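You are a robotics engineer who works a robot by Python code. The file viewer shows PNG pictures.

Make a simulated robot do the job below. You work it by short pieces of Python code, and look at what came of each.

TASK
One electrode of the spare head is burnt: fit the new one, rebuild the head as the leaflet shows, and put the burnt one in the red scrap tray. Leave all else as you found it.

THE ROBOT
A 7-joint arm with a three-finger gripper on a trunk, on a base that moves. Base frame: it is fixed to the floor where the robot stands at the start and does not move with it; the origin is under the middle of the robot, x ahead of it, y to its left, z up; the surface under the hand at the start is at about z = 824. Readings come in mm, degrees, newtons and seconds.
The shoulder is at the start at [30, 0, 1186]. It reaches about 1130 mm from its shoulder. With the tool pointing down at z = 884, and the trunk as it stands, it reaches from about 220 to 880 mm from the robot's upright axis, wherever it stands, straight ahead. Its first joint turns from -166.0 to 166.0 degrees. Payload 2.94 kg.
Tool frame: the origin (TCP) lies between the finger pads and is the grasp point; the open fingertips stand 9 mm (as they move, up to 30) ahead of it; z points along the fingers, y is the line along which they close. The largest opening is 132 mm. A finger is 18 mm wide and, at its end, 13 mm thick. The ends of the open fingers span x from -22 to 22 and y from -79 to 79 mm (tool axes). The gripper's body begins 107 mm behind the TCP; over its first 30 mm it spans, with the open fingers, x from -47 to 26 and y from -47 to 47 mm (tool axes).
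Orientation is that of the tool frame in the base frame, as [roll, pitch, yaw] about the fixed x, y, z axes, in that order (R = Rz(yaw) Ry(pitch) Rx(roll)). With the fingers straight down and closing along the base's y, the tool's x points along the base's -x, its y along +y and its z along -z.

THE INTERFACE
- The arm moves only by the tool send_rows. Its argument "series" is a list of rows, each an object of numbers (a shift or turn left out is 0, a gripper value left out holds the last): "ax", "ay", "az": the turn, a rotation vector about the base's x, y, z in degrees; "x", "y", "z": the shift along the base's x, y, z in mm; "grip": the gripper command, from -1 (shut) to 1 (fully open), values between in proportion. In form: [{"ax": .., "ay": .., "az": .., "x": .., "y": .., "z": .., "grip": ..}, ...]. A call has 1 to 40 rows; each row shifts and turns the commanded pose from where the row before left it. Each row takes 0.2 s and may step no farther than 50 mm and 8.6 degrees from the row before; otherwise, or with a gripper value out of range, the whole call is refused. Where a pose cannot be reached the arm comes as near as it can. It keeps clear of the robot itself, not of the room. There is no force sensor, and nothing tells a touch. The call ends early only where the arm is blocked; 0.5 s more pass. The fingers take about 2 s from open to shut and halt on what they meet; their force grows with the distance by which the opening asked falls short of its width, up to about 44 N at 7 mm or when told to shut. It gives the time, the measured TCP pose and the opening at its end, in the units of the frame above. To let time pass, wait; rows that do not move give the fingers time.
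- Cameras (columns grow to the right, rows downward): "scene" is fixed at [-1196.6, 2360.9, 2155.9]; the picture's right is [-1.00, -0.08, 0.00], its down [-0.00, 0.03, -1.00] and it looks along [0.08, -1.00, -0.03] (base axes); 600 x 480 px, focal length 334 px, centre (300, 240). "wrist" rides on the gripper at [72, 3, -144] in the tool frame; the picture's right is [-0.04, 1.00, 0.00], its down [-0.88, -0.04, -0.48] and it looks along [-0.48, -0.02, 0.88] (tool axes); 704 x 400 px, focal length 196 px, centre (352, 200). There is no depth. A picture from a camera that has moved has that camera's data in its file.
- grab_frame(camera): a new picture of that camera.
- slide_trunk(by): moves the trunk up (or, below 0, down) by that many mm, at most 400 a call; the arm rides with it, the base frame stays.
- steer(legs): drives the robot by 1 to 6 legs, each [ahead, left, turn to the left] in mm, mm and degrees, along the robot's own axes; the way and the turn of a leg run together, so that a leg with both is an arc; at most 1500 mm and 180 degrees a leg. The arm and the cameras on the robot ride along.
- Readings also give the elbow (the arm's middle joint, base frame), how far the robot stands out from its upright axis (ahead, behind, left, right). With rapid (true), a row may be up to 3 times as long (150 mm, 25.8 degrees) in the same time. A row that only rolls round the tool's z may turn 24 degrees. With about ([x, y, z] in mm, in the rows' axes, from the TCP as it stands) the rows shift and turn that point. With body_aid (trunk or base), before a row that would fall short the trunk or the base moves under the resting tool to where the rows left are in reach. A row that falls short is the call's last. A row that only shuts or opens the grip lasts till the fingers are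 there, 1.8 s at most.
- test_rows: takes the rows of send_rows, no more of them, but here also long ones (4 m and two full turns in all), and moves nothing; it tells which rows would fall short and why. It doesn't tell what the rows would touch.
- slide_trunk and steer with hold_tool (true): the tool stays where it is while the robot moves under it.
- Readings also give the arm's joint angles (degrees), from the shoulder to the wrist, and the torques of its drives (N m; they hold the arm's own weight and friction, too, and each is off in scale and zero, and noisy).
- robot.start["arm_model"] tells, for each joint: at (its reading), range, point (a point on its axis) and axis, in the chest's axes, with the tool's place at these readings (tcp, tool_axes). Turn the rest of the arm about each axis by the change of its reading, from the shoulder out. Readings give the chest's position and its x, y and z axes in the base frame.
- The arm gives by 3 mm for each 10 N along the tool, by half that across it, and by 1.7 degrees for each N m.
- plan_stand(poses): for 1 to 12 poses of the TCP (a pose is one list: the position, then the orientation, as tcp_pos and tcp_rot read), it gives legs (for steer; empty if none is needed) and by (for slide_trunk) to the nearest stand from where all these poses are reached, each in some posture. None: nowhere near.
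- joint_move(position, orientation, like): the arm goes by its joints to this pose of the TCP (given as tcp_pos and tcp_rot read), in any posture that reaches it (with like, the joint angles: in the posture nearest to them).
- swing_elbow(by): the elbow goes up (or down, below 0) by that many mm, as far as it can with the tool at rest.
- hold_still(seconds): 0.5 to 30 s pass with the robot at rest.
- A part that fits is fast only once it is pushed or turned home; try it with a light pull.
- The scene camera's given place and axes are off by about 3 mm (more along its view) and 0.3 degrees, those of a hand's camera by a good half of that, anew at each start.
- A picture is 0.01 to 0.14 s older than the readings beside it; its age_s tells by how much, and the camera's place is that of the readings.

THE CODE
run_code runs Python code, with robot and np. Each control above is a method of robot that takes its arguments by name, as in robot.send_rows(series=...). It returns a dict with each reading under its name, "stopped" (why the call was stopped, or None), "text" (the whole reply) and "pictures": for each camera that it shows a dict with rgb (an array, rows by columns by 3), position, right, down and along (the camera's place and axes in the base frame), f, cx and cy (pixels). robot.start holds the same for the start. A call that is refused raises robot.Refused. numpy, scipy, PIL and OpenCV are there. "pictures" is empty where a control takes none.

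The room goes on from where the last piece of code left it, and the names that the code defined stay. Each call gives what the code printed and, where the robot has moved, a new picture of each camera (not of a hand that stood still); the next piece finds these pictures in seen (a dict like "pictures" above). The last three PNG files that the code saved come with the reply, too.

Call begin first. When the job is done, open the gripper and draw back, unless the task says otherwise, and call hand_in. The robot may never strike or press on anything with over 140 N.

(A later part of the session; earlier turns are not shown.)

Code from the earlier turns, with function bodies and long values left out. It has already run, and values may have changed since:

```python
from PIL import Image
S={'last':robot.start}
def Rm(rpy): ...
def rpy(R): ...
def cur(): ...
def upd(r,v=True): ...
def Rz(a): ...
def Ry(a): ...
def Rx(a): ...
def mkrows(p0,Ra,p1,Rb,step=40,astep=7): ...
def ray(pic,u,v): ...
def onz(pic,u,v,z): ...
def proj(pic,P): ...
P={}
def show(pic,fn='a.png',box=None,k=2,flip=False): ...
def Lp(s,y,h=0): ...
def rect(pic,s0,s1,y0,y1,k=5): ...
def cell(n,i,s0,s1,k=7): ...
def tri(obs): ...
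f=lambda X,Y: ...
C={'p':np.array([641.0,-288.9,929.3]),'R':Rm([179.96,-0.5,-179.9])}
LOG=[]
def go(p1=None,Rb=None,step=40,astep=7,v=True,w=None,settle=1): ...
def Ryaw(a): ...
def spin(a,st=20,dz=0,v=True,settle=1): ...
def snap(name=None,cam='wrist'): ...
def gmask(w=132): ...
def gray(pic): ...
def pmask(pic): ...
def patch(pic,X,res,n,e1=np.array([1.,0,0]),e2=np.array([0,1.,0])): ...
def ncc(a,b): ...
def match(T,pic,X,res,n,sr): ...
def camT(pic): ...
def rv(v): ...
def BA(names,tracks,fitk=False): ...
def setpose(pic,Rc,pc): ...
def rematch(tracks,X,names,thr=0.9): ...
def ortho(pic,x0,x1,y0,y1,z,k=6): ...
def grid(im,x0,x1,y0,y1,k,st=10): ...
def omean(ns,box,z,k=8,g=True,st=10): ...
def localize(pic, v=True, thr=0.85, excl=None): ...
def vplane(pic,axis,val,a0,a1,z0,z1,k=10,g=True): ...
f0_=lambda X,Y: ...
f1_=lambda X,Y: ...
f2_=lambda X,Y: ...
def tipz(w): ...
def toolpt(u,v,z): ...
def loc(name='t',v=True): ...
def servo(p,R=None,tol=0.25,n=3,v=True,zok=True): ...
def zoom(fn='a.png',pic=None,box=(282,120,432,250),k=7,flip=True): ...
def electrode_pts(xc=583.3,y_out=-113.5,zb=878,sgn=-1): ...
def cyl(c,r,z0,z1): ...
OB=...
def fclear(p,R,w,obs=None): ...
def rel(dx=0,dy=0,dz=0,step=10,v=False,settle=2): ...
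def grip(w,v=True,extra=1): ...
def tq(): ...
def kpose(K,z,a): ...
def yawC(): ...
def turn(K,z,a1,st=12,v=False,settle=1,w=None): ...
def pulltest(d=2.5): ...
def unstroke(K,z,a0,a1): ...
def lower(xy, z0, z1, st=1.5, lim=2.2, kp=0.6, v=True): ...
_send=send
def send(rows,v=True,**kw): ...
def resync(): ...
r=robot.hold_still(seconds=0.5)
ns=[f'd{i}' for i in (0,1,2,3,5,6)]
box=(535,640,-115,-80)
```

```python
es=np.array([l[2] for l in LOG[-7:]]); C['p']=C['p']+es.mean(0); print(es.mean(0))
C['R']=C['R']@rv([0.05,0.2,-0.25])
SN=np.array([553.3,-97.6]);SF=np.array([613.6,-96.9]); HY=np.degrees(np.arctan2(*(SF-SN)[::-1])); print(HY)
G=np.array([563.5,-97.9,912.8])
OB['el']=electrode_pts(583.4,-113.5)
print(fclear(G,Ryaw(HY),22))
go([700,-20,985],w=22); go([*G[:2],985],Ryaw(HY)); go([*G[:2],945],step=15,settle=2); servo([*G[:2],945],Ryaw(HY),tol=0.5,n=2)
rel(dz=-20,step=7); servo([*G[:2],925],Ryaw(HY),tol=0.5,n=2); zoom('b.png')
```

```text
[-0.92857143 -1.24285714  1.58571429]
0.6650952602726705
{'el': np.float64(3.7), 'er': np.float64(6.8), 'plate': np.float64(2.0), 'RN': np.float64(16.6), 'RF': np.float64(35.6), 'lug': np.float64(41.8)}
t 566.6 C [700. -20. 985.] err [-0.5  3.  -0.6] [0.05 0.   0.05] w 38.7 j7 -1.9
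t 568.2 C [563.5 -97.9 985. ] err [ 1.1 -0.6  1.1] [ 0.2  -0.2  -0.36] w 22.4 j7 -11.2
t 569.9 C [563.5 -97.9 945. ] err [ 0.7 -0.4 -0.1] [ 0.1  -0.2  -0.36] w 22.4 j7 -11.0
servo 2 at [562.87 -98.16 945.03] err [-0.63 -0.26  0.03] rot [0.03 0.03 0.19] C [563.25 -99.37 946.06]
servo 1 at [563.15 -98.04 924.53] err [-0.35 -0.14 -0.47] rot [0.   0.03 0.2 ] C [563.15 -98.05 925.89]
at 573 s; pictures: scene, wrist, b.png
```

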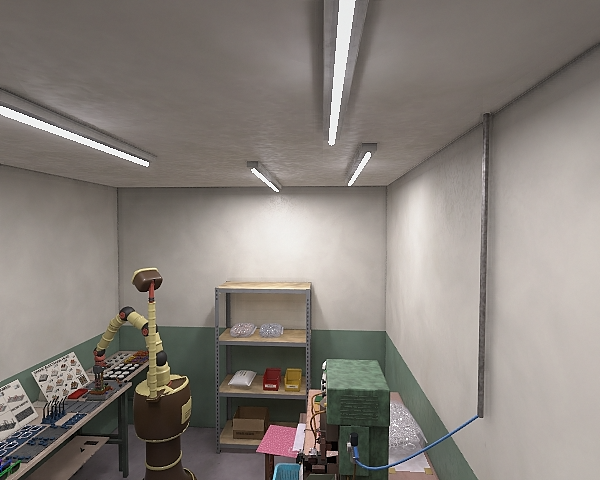

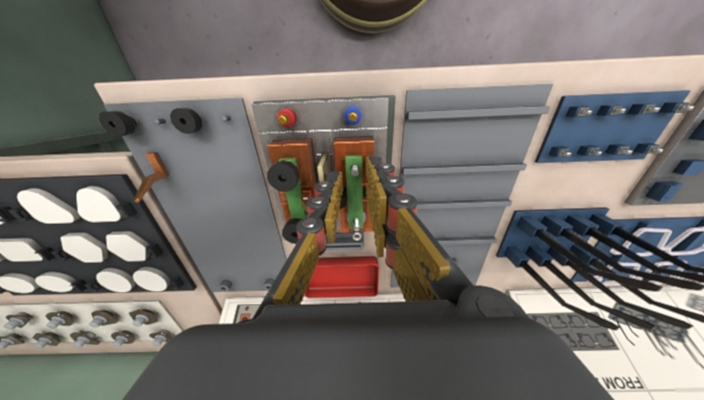

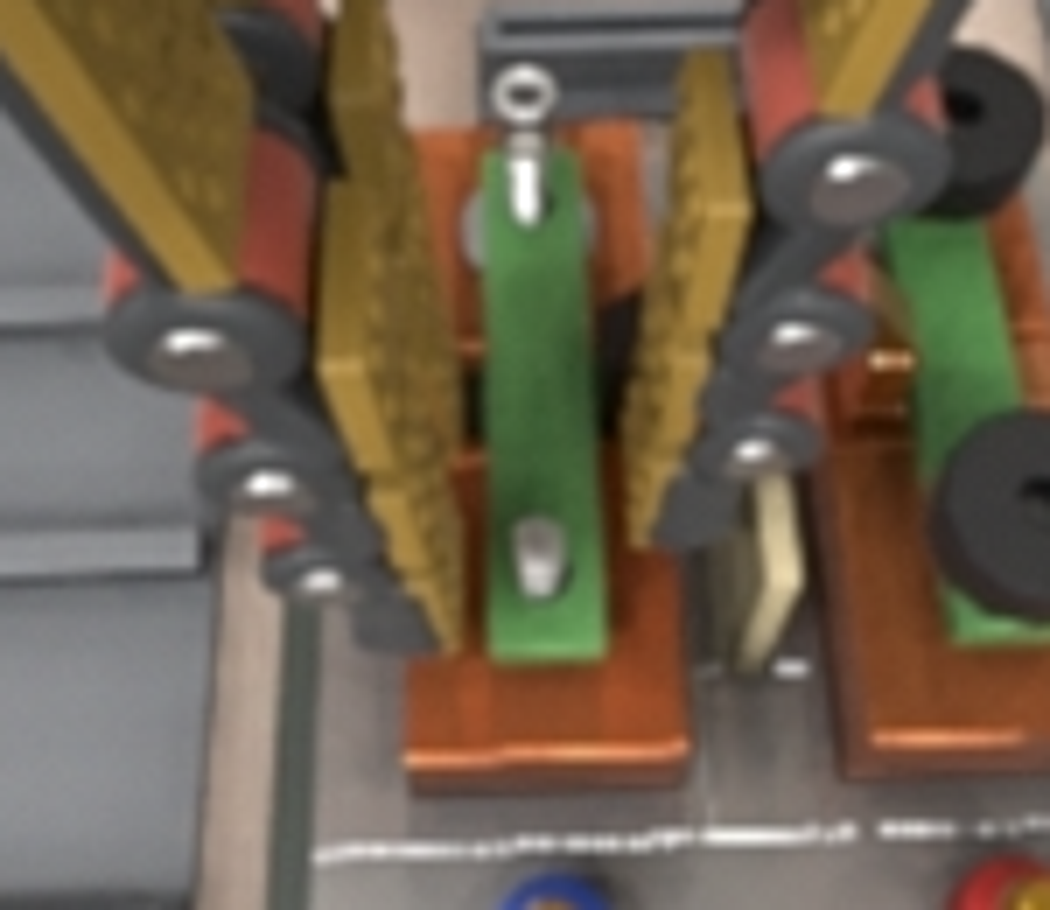

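```python
ok=lower(G[:2],C['p'][2],913.4,st=3,lim=1.5); print(ok)
loc('sg0'); grip(5,extra=2); loc('sg1'); print(tq()); zoom('a.png',P['sg1'])
```

```text
z 921.62 lag -1.27 xy err [ 0.91 -0.02] Cxy [-0.14 -0.15] tq [-22.96, -31.66, -8.21]
z 919.22 lag -0.67 xy err [-0.2  -0.17] Cxy [-0.69 -0.15] tq [-22.52, -31.83, -8.85]
z 915.85 lag -1.03 xy err [-0.06 -0.03] Cxy [-0.69 -0.15] tq [-23.38, -31.68, -8.08]
z 913.79 lag -0.1 xy err [-0.15  0.85] Cxy [-0.69 -0.15] tq [-21.86, -30.42, -7.94]
z 913.72 lag 0.32 xy err [-0.14  0.81] Cxy [-0.69 -0.66] tq [-21.81, -30.22, -7.49]
True
loc n 56 med 0.29 tcp [563.37 -97.09 913.72] -C [0.55 1.47 0.32] tilt z [0.09 0.08] yaw 0.85
grip 5 -> 14.8 t 578.2
loc n 58 med 0.31 tcp [563.36 -96.79 913.33] -C [ 0.55  1.77 -0.07] tilt z [-0.03  0.04] yaw 0.84
[-1.9, -22.81, -31.56, -8.41, 0.01, -0.19, 0.16]
at 578 s; pictures: scene, wrist, a.png
```

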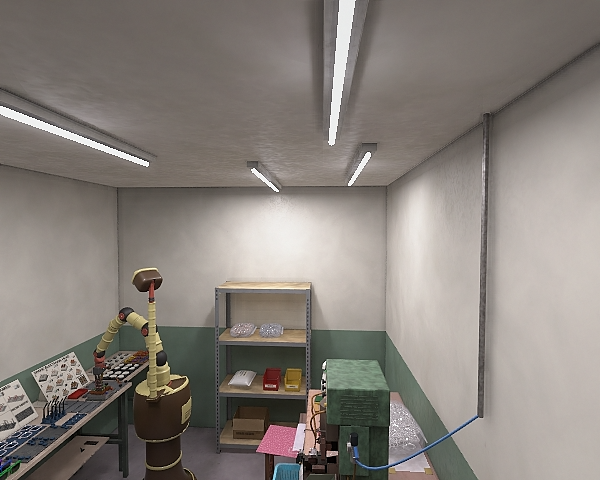

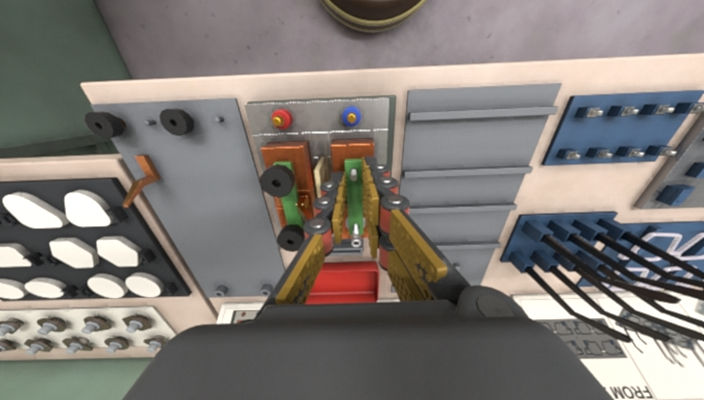

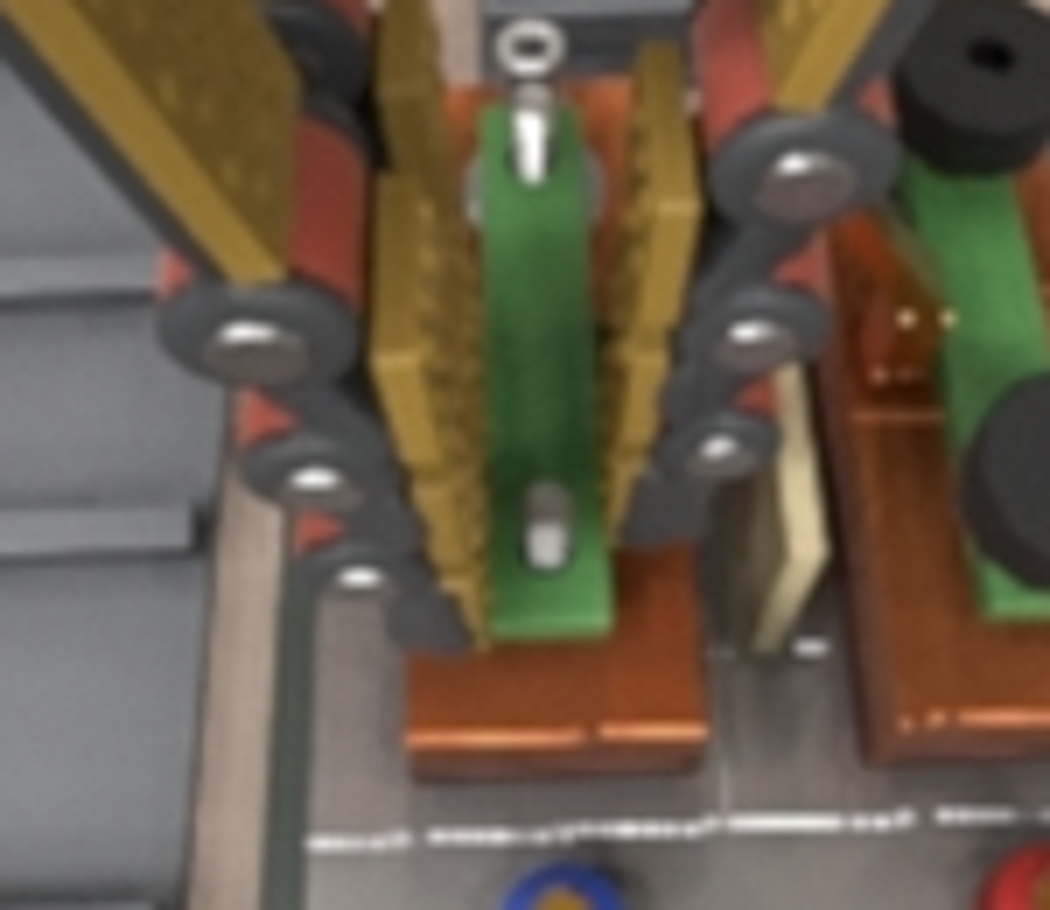

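```python
def raise_(xy,dzs,kp=0.6,lim=-3.5):
    for dz in dzs:
        p_=P['t']['Tp']; e=np.array(xy)-p_[:2]; e=np.where(abs(e)>0.4,e*kp,0)
        send([dict(x=e[0],y=e[1],z=dz/2),dict(z=dz/2),dict(x=0),dict(x=0)],False)
        p_,R_=loc(v=False); lag=p_[2]-C['p'][2]
        print('z',p_[2].round(2),'lag',lag.round(2),'xy err',(p_[:2]-xy).round(2),'Cxy',(C['p'][:2]-xy).round(2),'tq',tq()[1:4],'w',S['last']['grip_width'])
        if lag<lim: return False
    return True
loc(v=False)
ok=raise_(np.array([563.4,-97.2]),[2,2,3,3,3,3,3,3,4,6]); print(ok); loc('sg2'); zoom()
```

```text
z 914.75 lag -0.65 xy err [ 0.01 -0.54] Cxy [-0.59 -1.36] tq [-22.71, -32.7, -8.76] w 14.8
z 916.26 lag -1.14 xy err [ 0.06 -0.56] Cxy [-0.59 -1.04] tq [-22.41, -32.25, -8.68] w 14.8
z 919.37 lag -1.03 xy err [-0.46 -0.11] Cxy [-0.59 -0.7 ] tq [-22.85, -31.53, -8.25] w 14.8
z 922.82 lag -0.58 xy err [-0.48  0.  ] Cxy [-0.31 -0.7 ] tq [-22.2, -31.88, -8.68] w 14.8
z 924.89 lag -1.51 xy err [-0.48 -0.58] Cxy [-0.03 -0.7 ] tq [-23.16, -32.62, -8.23] w 14.8
z 928.98 lag -0.42 xy err [ 0.44 -0.47] Cxy [ 0.26 -0.35] tq [-22.44, -32.27, -8.95] w 14.8
z 932.22 lag -0.18 xy err [-0.38 -0.41] Cxy [-0.   -0.07] tq [-22.25, -32.59, -9.24] w 14.8
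z 934.63 lag -0.77 xy err [-0.07  0.6 ] Cxy [-0.    0.18] tq [-22.32, -32.38, -9.09] w 14.8
z 938.94 lag -0.46 xy err [ 0.08 -0.45] Cxy [-0.   -0.18] tq [-22.12, -32.07, -8.91] w 14.8
z 944.91 lag -0.49 xy err [-0.44  0.69] Cxy [-0.    0.09] tq [-22.18, -32.41, -9.08] w 14.8
True
loc n 68 med 0.22 tcp [562.97 -96.51 944.91] -C [-0.43  0.59 -0.49] tilt z [-0.02  0.04] yaw 0.85
at 587 s; pictures: scene, wrist, a.png
```

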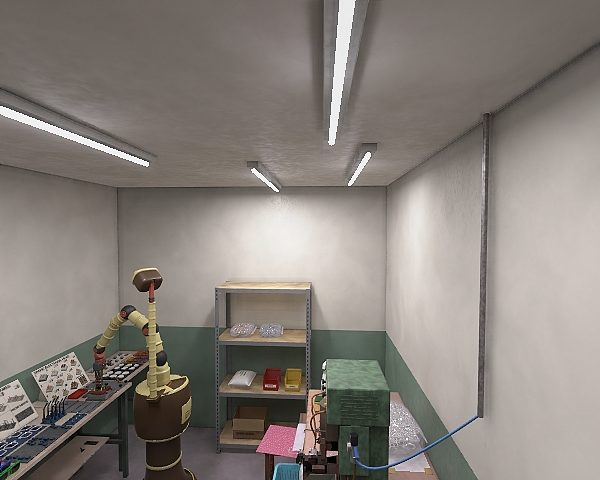

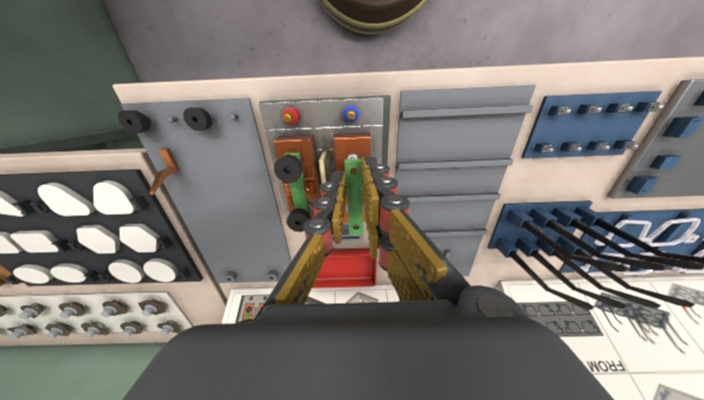

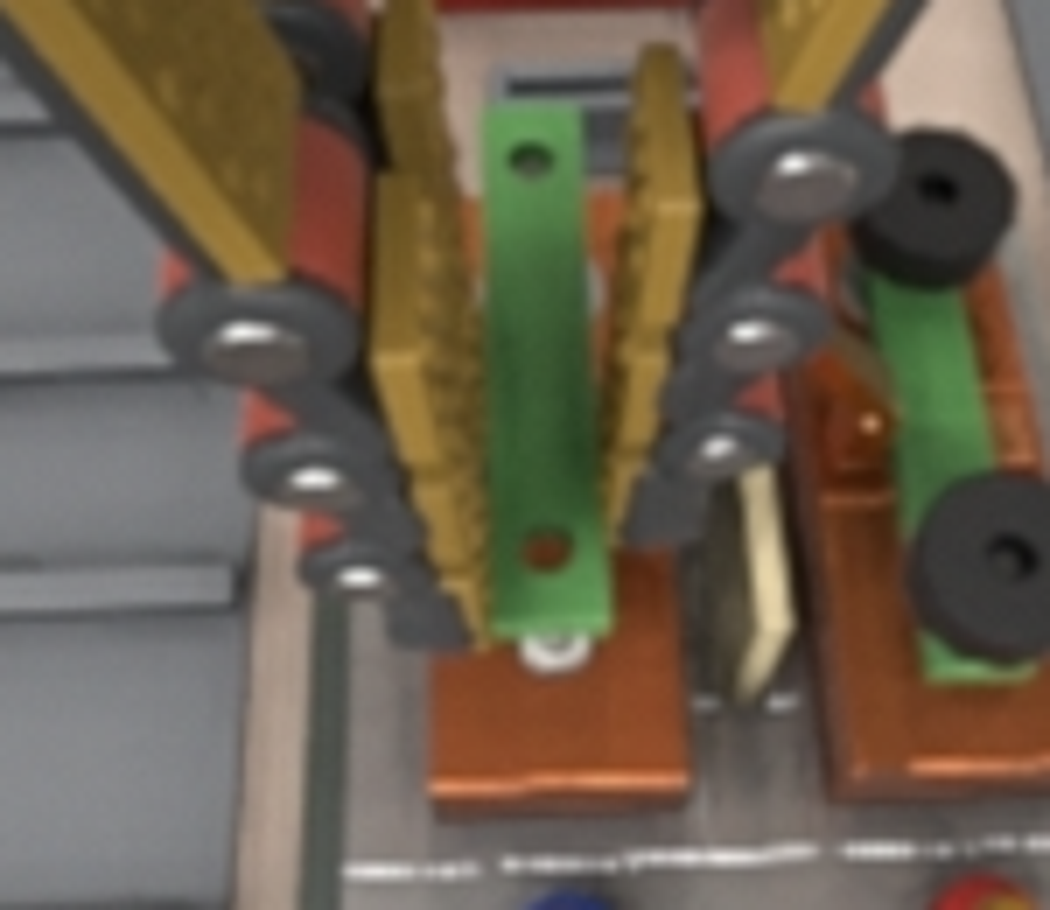

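```python
rel(dz=40,step=20); go([660,-285,985],step=30); go([660,-285,880],step=25); go([660,-285,860],step=8,settle=2); loc()
lower(np.array([660,-285]),C['p'][2],850,st=1.5,lim=1.2); loc('sp0'); zoom('b.png',P['sp0'])
```

```text
t 590.6 C [ 660. -285.  985.] err [-0.9  0.5 -0.8] [ 0.05 -0.03 -0.16] w 14.8 j7 -25.5
t 592.9 C [ 660. -285.  880.] err [ 0.8 -0.1  0.8] [ 0.15 -0.03 -0.26] w 14.8 j7 -25.5
t 594.1 C [ 660. -285.  860.] err [1.7 0.2 0. ] [ 0.15 -0.03 -0.26] w 14.8 j7 -25.4
loc n 39 med 0.36 tcp [ 661.3  -285.45  859.61] -C [ 1.3  -0.45 -0.39] tilt z [-0.11  0.09] yaw 0.84
z 857.63 lag -0.87 xy err [ 0.18 -0.47] Cxy [-0.78  0.27] tq [-30.27, -36.03, -9.85]
z 856.66 lag -0.34 xy err [ 0.18 -0.47] Cxy [-0.78  0.55] tq [-30.56, -36.23, -9.87]
z 854.51 lag -0.99 xy err [0.05 0.69] Cxy [-0.78  0.83] tq [-30.52, -36.11, -9.74]
z 853.64 lag -0.36 xy err [ 0.11 -0.43] Cxy [-0.78  0.42] tq [-30.46, -35.84, -9.79]
z 852.16 lag -0.34 xy err [-0.02 -0.22] Cxy [-0.78  0.68] tq [-29.34, -35.46, -10.04]
z 852.12 lag 1.12 xy err [-0.02 -0.22] Cxy [-0.78  0.68] tq [-27.79, -33.78, -9.44]
z 852.09 lag 2.09 xy err [-0.02 -0.22] Cxy [-0.78  0.68] tq [-26.94, -32.75, -9.13]
loc n 38 med 0.44 tcp [ 659.99 -285.23  852.09] -C [ 0.77 -0.91  2.09] tilt z [-0.13  0.05] yaw 0.83
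at 599 s; pictures: scene, wrist, b.png
```

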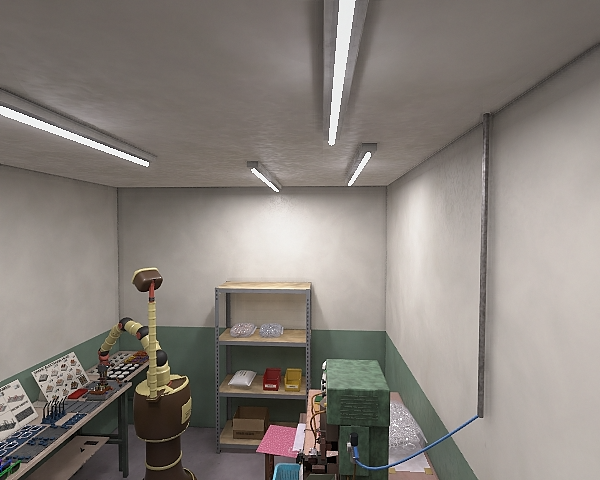

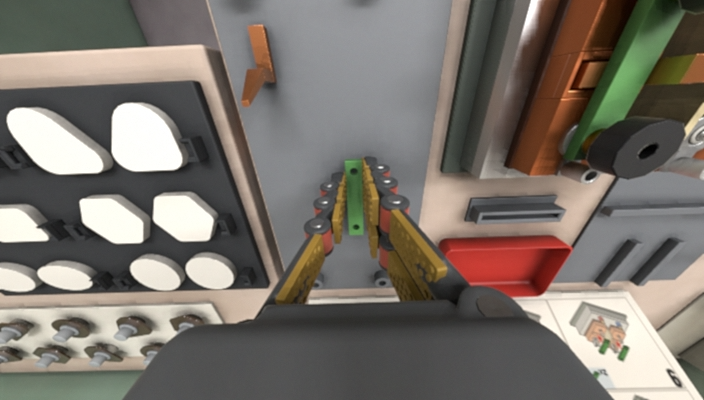

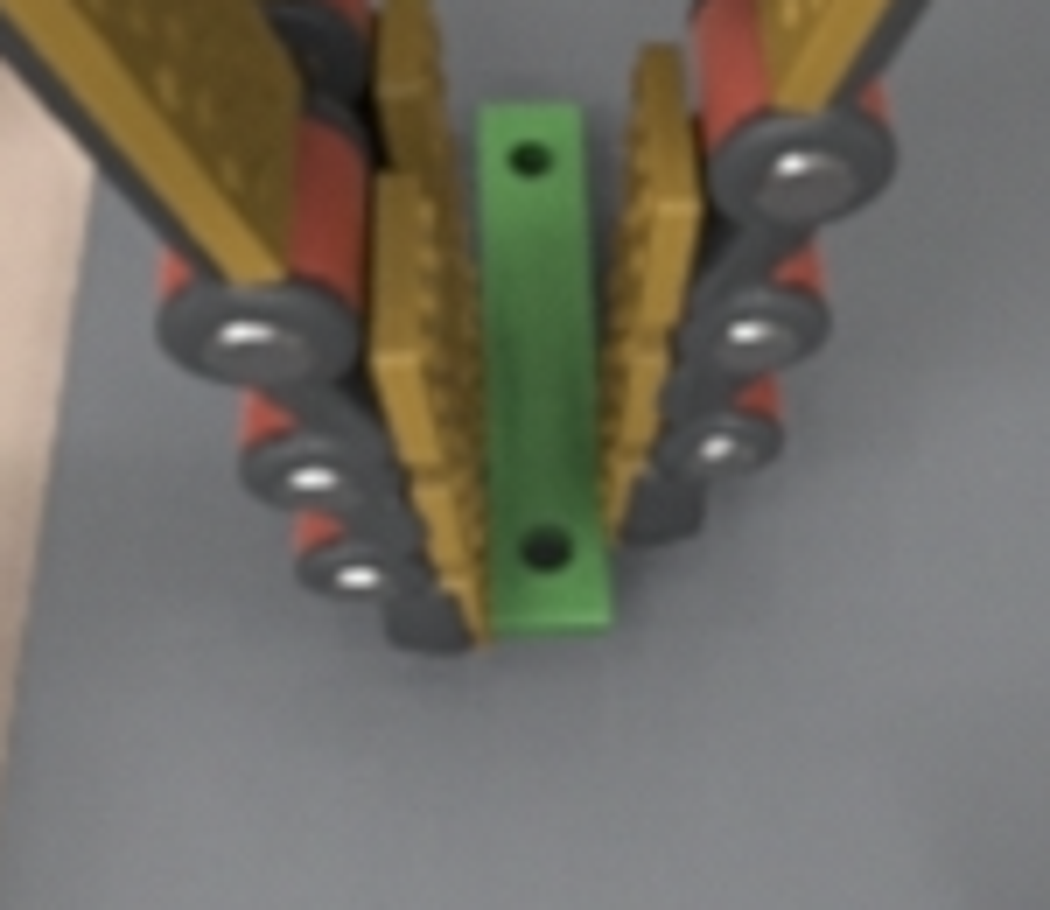

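```python
rel(dz=3.2); grip(26); rel(dz=35,step=10); loc('sp1')
go([650,-280,985],w=132); go([583,-100,985],Ryaw(0))
for i,a in enumerate([0,60,120,60,-45,-90,-135]):
    go([583,-100,948],Ryaw(a),settle=2,v=False); loc(f'b{i}')
go([583,-100,975],Ryaw(-90))
ns=[f'b{i}' for i in (0,1,2,4,5,6)]
box=(565,602,-135,-72)
Image.fromarray(np.vstack([np.hstack([omean([n],box,885,8,st=5) for n in ns[:3]]),np.hstack([omean([n],box,885,8,st=5) for n in ns[3:]]),np.hstack([omean(ns,box,z,8,st=5) for z in (885,881.5,879)])])).save('a.png')
zoom('b.png',P['b5'],(292,110,412,210),9)
```

```text
grip 26 -> 26.2 t 601.0
loc n 45 med 0.26 tcp [ 659.82 -285.28  887.43] -C [ 0.6  -0.96 -0.77] tilt z [-0.06  0.15] yaw 0.87
t 604.1 C [ 650. -280.  985.] err [ 1.   0.6 -1. ] [ 0.16 -0.23 -0.06] w 132.1 j7 -25.6
t 606.2 C [ 583. -100.  985.] err [-0.4  0.9 -1. ] [ 0.2 -0.1 -0.2] w 132.0 j7 -10.5
loc n 82 med 0.25 tcp [582.27 -97.91 948.3 ] -C [-0.73  2.09  0.3 ] tilt z [0.15 0.19] yaw -0.21
loc n 36 med 0.21 tcp [582.68 -99.59 947.86] -C [-0.32  0.41 -0.14] tilt z [0.21 0.34] yaw 60.02
loc n 40 med 0.39 tcp [ 582.86 -100.07  947.47] -C [-0.14 -0.07 -0.53] tilt z [-0.21  0.25] yaw 120.05
loc n 36 med 0.28 tcp [ 583.91 -100.15  947.98] -C [ 0.91 -0.15 -0.02] tilt z [-0.31  0.39] yaw 59.85
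loc n 30 med 0.31 tcp [582.84 -99.98 948.62] -C [-0.16  0.02  0.62] tilt z [ 0.07 -0.08] yaw -45.09
loc n 16 med 0.33 tcp [ 583.43 -100.49  947.55] -C [ 0.43 -0.49 -0.45] tilt z [-0.09 -0.04] yaw -90.24
loc n 37 med 0.36 tcp [ 582.91 -100.5   947.49] -C [-0.09 -0.5  -0.51] tilt z [ 0.05 -0.06] yaw -134.98
t 623.8 C [ 583. -100.  975.] err [0.  0.5 1.9] [-0.3 -0.   0.3] w 132.0 j7 79.9
at 624 s; pictures: scene, wrist, a.png, b.png
```

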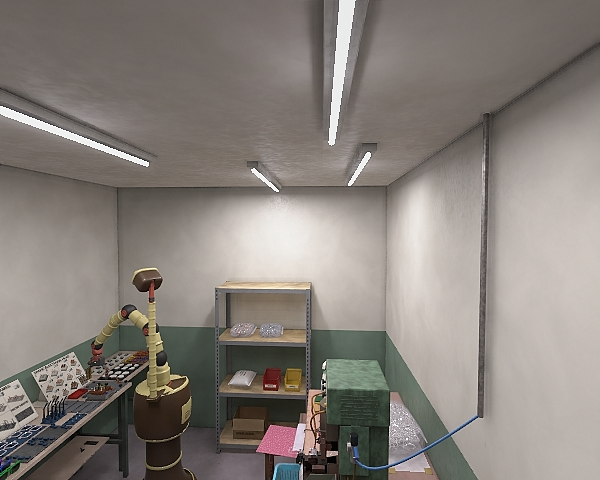

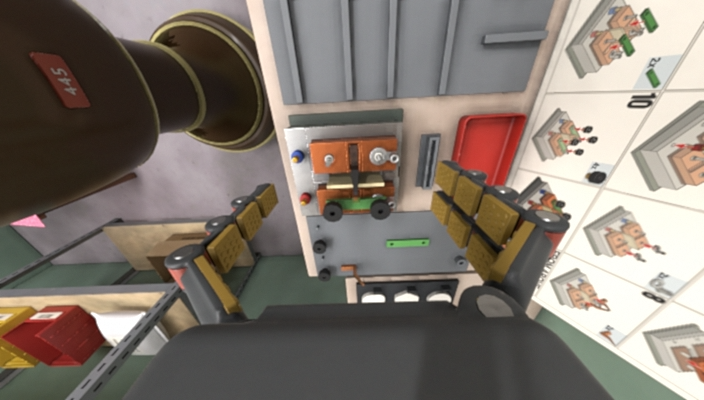

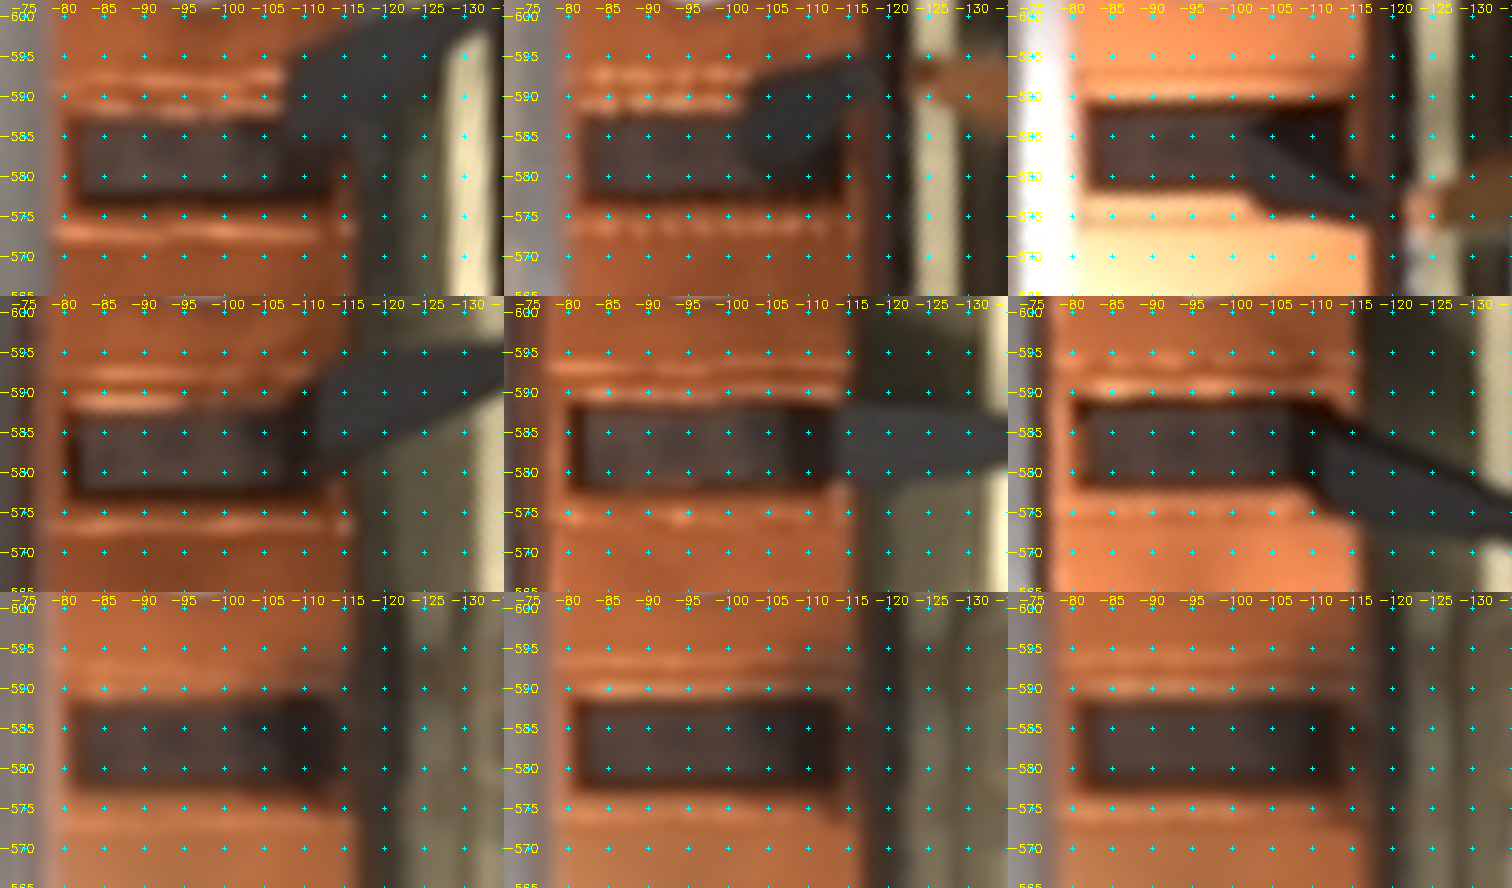

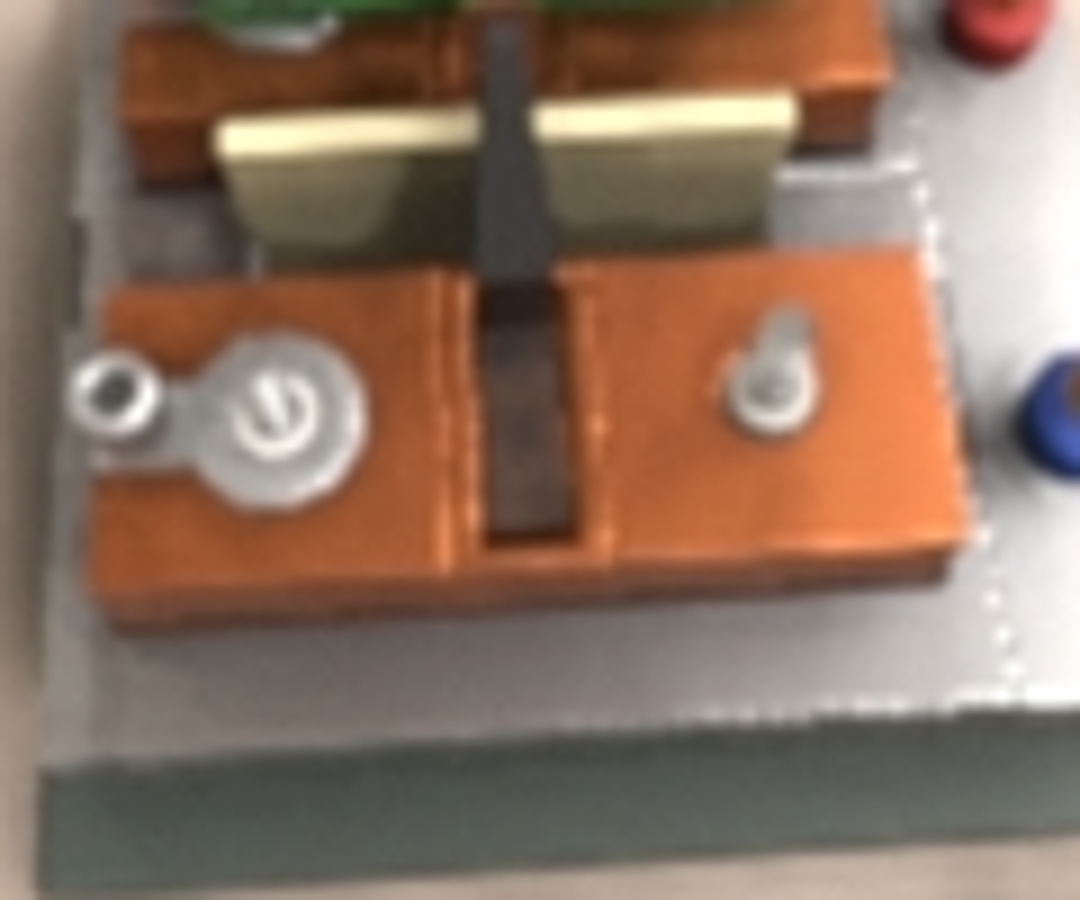

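```python
EY=-90+HY
GE=np.array([583.0,-102.0,913.3])
OB['sN']=cyl(SN,2.5,881,907);OB['sF']=cyl(SF,2.5,881,907)
print(fclear(GE,Ryaw(EY),17))
go([*GE[:2],975],Ryaw(EY),w=17); grip(17)
go([*GE[:2],960],step=10,settle=2); servo([*GE[:2],960],Ryaw(EY),tol=0.5,n=2); zoom('b.png')
go([*GE[:2],940],step=7,settle=2); servo([*GE[:2],940],Ryaw(EY),tol=0.5,n=2); zoom('a.png')
```

```text
{'el': np.float64(3.2), 'er': np.float64(7.9), 'plate': np.float64(2.6), 'RN': np.float64(33.3), 'RF': np.float64(20.3), 'lug': np.float64(15.8), 'sN': np.float64(-2.4), 'sF': np.float64(-1.3)}
t 625.2 C [ 583. -102.  975.] err [ 0.7 -0.7  0.4] [-0.2  -0.1   0.04] w 47.6 j7 79.1
grip 17 -> 17.4 t 625.9
t 626.8 C [ 583. -102.  960.] err [ 1.1 -0.4  0.1] [-0.3   0.1   0.03] w 17.4 j7 79.1
servo 2 at [ 583.06 -102.51  959.96] err [ 0.06 -0.51 -0.04] rot [ 0.11  0.1  -0.09] C [ 582.17 -102.48  960.82]
t 629.4 C [ 583. -102.  940.] err [ 1.3 -0.6 -0.4] [-0.21  0.2  -0.06] w 17.4 j7 78.4
servo 0 at [ 583.42 -101.73  939.8 ] err [ 0.42  0.27 -0.2 ] rot [ 0.11  0.11 -0.13] C [ 583. -102.  940.]
at 629 s; pictures: scene, wrist, b.png, a.png
```

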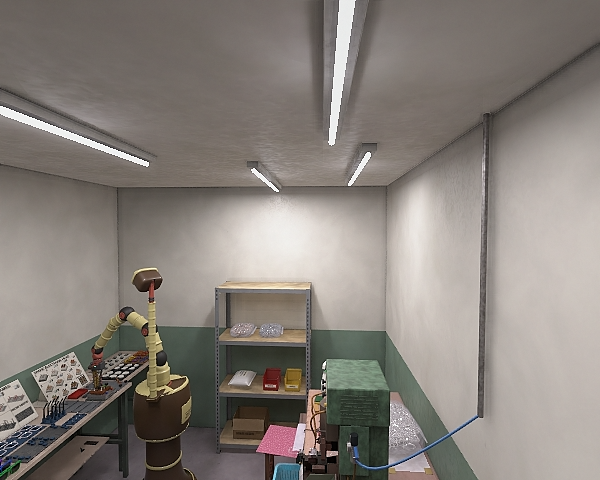

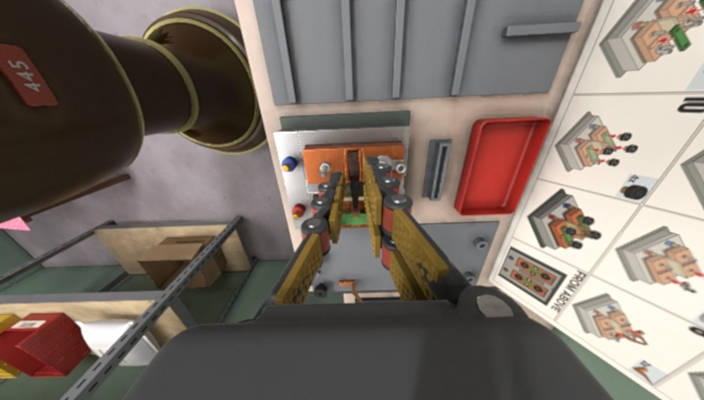

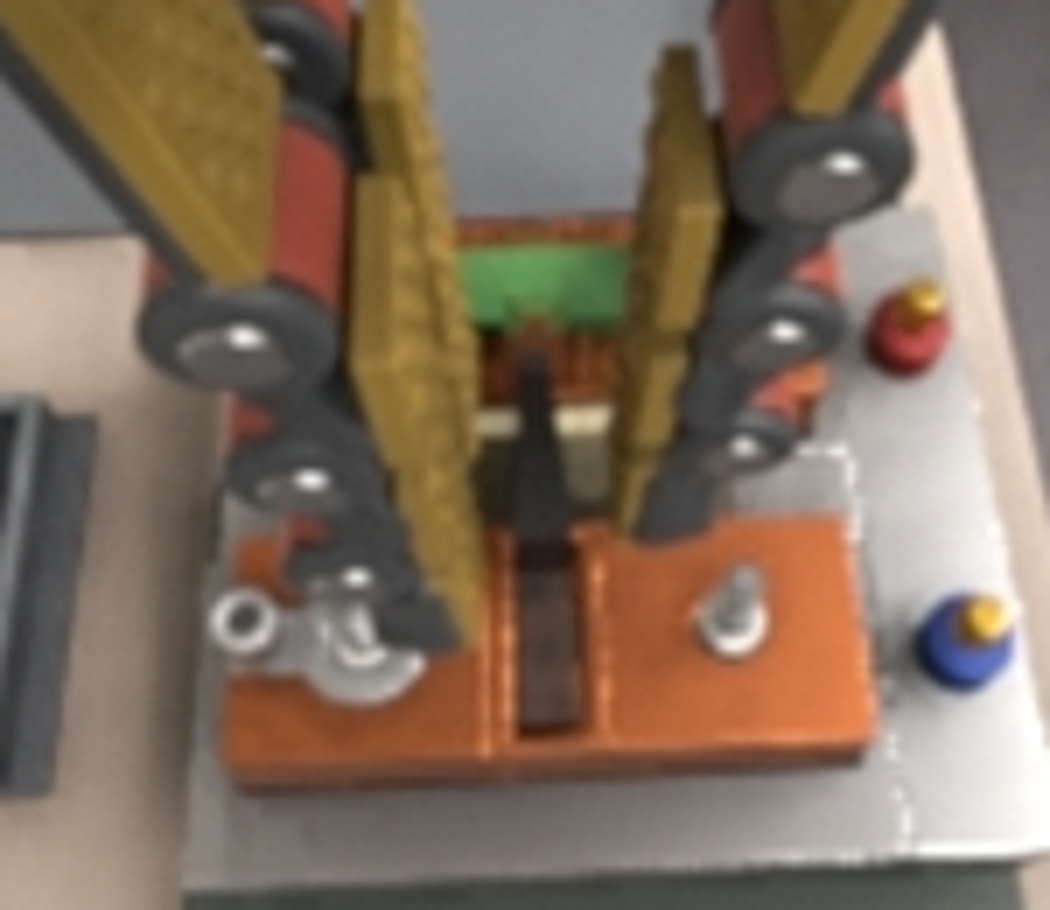

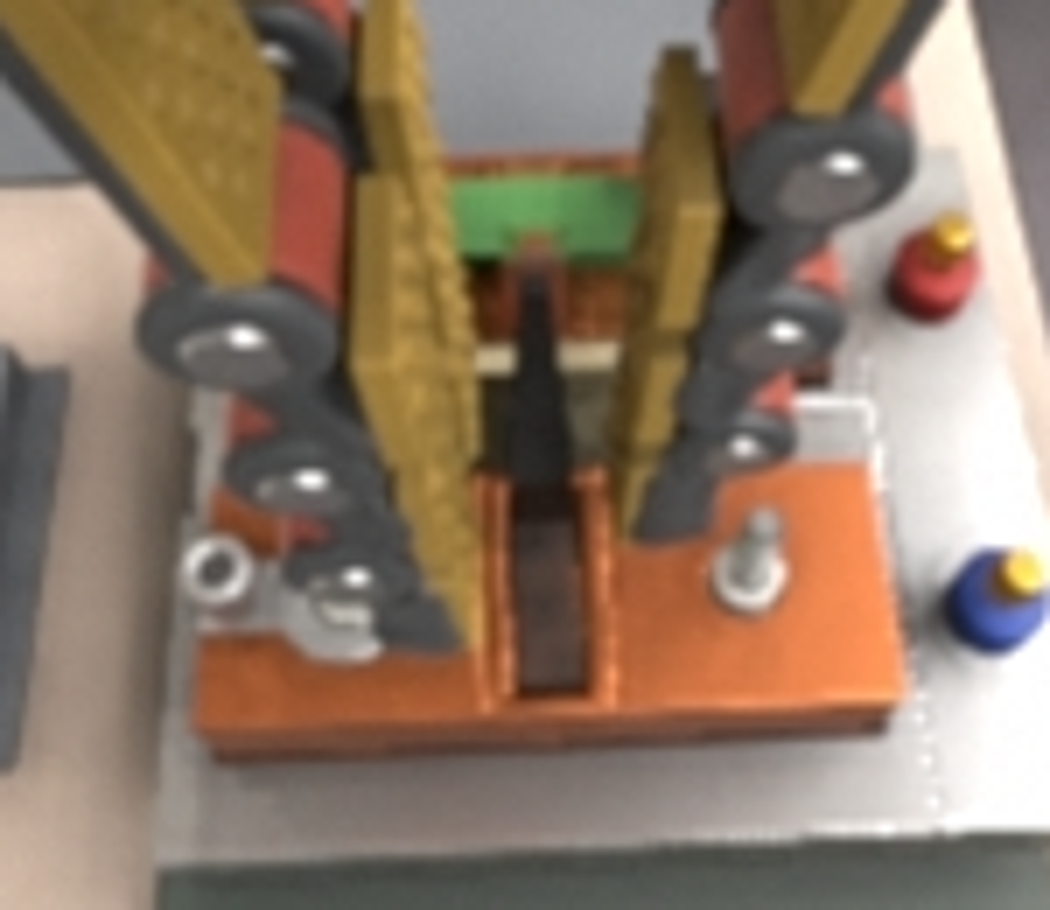

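```python
ok=lower(GE[:2],C['p'][2],914,st=3.3,lim=1.6); print(ok)
if ok:
    loc('bg0'); grip(0,extra=2); loc('bg1'); print(tq()); zoom('b.png',P['bg1'])
    loc(v=False); raise_(P['bg1']['Tp'][:2],[2,2,3,4,6]); loc('bg2'); zoom('a.png',P['bg2'])
```

```text
z 936.74 lag 0.04 xy err [0.71 0.42] Cxy [-0.25 -0.  ] tq [-23.72, -32.91, -8.99]
z 933.79 lag 0.39 xy err [-0.24 -0.84] Cxy [-0.68 -0.25] tq [-23.76, -33.15, -8.99]
z 931.31 lag 1.21 xy err [-0.14  0.37] Cxy [-0.68  0.25] tq [-23.72, -32.73, -8.74]
z 927.09 lag 0.29 xy err [-0.51  0.26] Cxy [-0.68  0.03] tq [-24.08, -32.61, -8.94]
z 923.65 lag 0.15 xy err [-0.39  0.26] Cxy [-0.37  0.03] tq [-23.85, -32.47, -8.71]
z 920.01 lag -0.19 xy err [0.53 0.56] Cxy [-0.14  0.03] tq [-24.04, -32.21, -8.74]
z 916.58 lag -0.32 xy err [-0.55 -0.7 ] Cxy [-0.46 -0.3 ] tq [-23.89, -32.53, -8.36]
z 914.39 lag 0.39 xy err [-0.51  0.29] Cxy [-0.13  0.12] tq [-24.11, -32.46, -8.48]
True
loc n 10 med 0.33 tcp [ 582.49 -101.71  914.39] -C [-0.38  0.17  0.39] tilt z [-0.11  0.11] yaw -89.38
grip 0 -> 10.0 t 636.6
loc n 11 med 0.39 tcp [ 582.84 -101.79  914.08] -C [-0.03  0.09  0.08] tilt z [-0.12  0.12] yaw -89.4
[-2.0, -23.82, -32.91, -8.61, -0.09, -0.03, 0.22]
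z 915.41 lag -0.59 xy err [ 0.66 -0.  ] Cxy [ 0.03 -0.09] tq [-23.63, -34.04, -9.88] w 10.0
z 917.13 lag -0.87 xy err [ 0.68 -0.05] Cxy [-0.37 -0.09] tq [-24.02, -32.96, -8.87] w 10.0
z 921.04 lag 0.04 xy err [ 0.4  -0.09] Cxy [-0.77 -0.09] tq [-24.28, -32.87, -8.97] w 10.0
z 925.17 lag 0.17 xy err [-0.77 -0.26] Cxy [-0.77 -0.09] tq [-23.36, -33.36, -9.15] w 10.0
z 931.05 lag 0.05 xy err [ 0.04 -0.25] Cxy [-0.31 -0.09] tq [-23.25, -33.66, -9.23] w 10.0
loc n 13 med 0.44 tcp [ 582.85 -102.02  930.93] -C [ 0.31 -0.14 -0.07] tilt z [-0.09  0.19] yaw -89.32
at 641 s; pictures: scene, wrist, b.png, a.png
```

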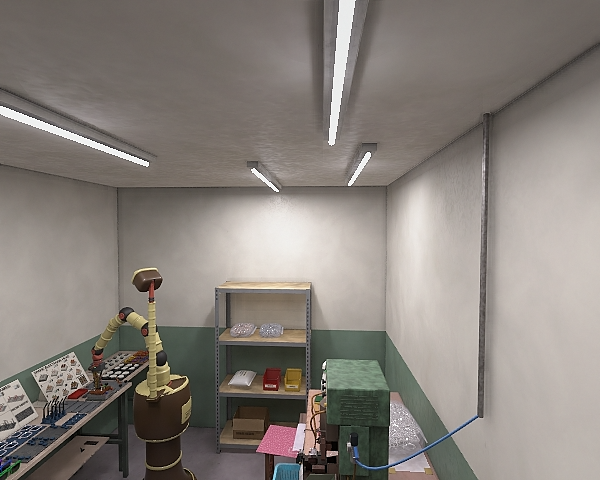

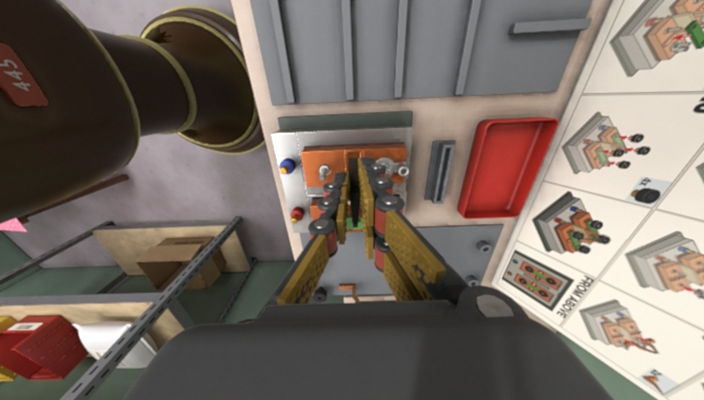

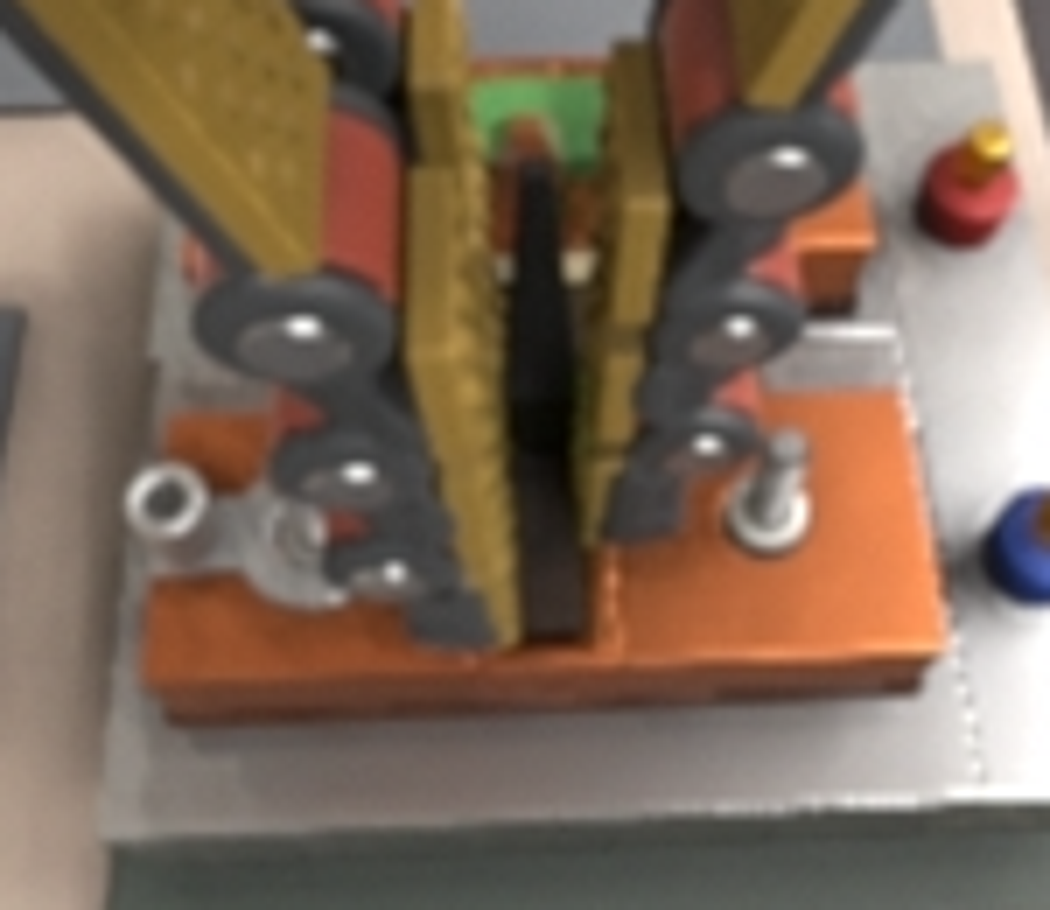

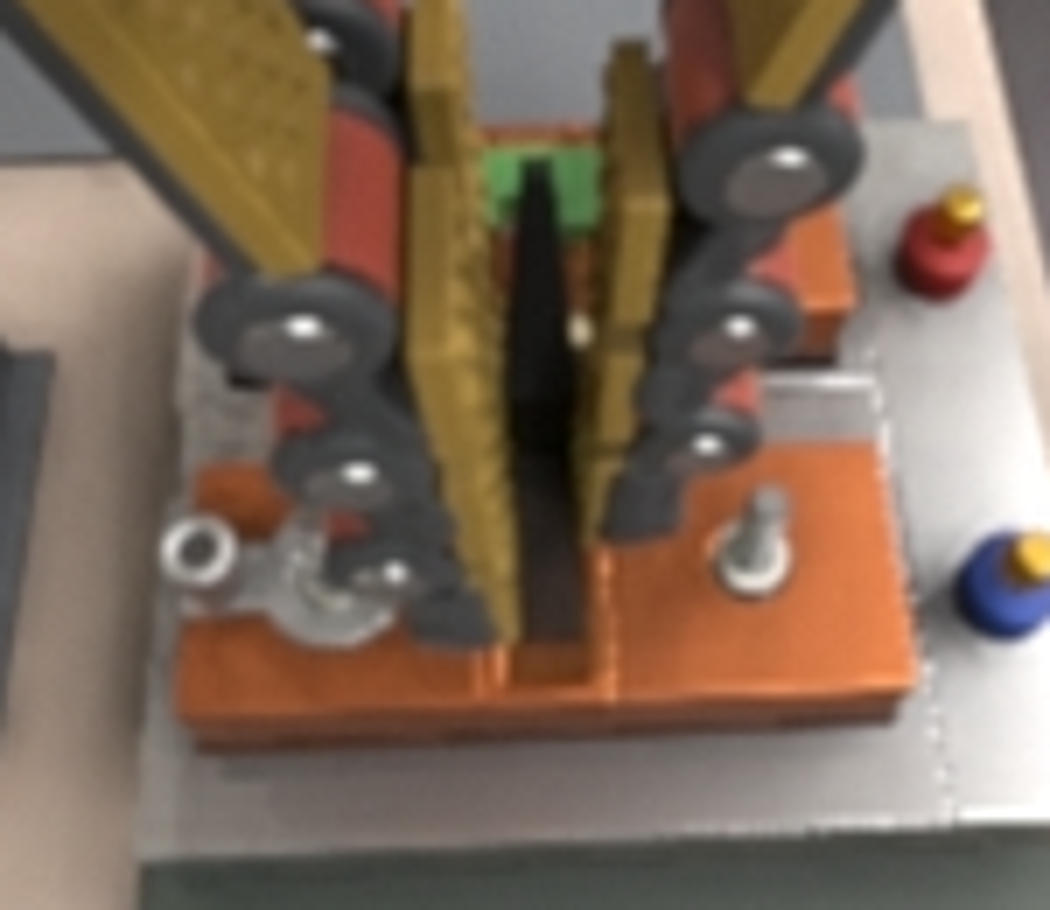

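```python
rel(dz=55,step=15)
box=(720,840,-210,-45)
Image.fromarray(np.hstack([omean(['b5'],box,840,4),omean(['m1'],box,840,4),omean(['h0'],box,840,4)])).save('b.png')
go([778,-118,985],step=25); go([778,-118,900],step=20,settle=2); loc(); zoom('a.png',None,(252,100,452,280),5)
```

```text
t 644.8 C [ 778. -118.  985.] err [-0.7  1.6 -1. ] [-0.11  0.2   0.04] w 10.0 j7 80.1
t 646.4 C [ 778. -118.  900.] err [ 1.3 -0.5  0.8] [-0.11  0.2   0.04] w 10.0 j7 80.0
few 3
at 646 s; pictures: scene, wrist, b.png, a.png
```

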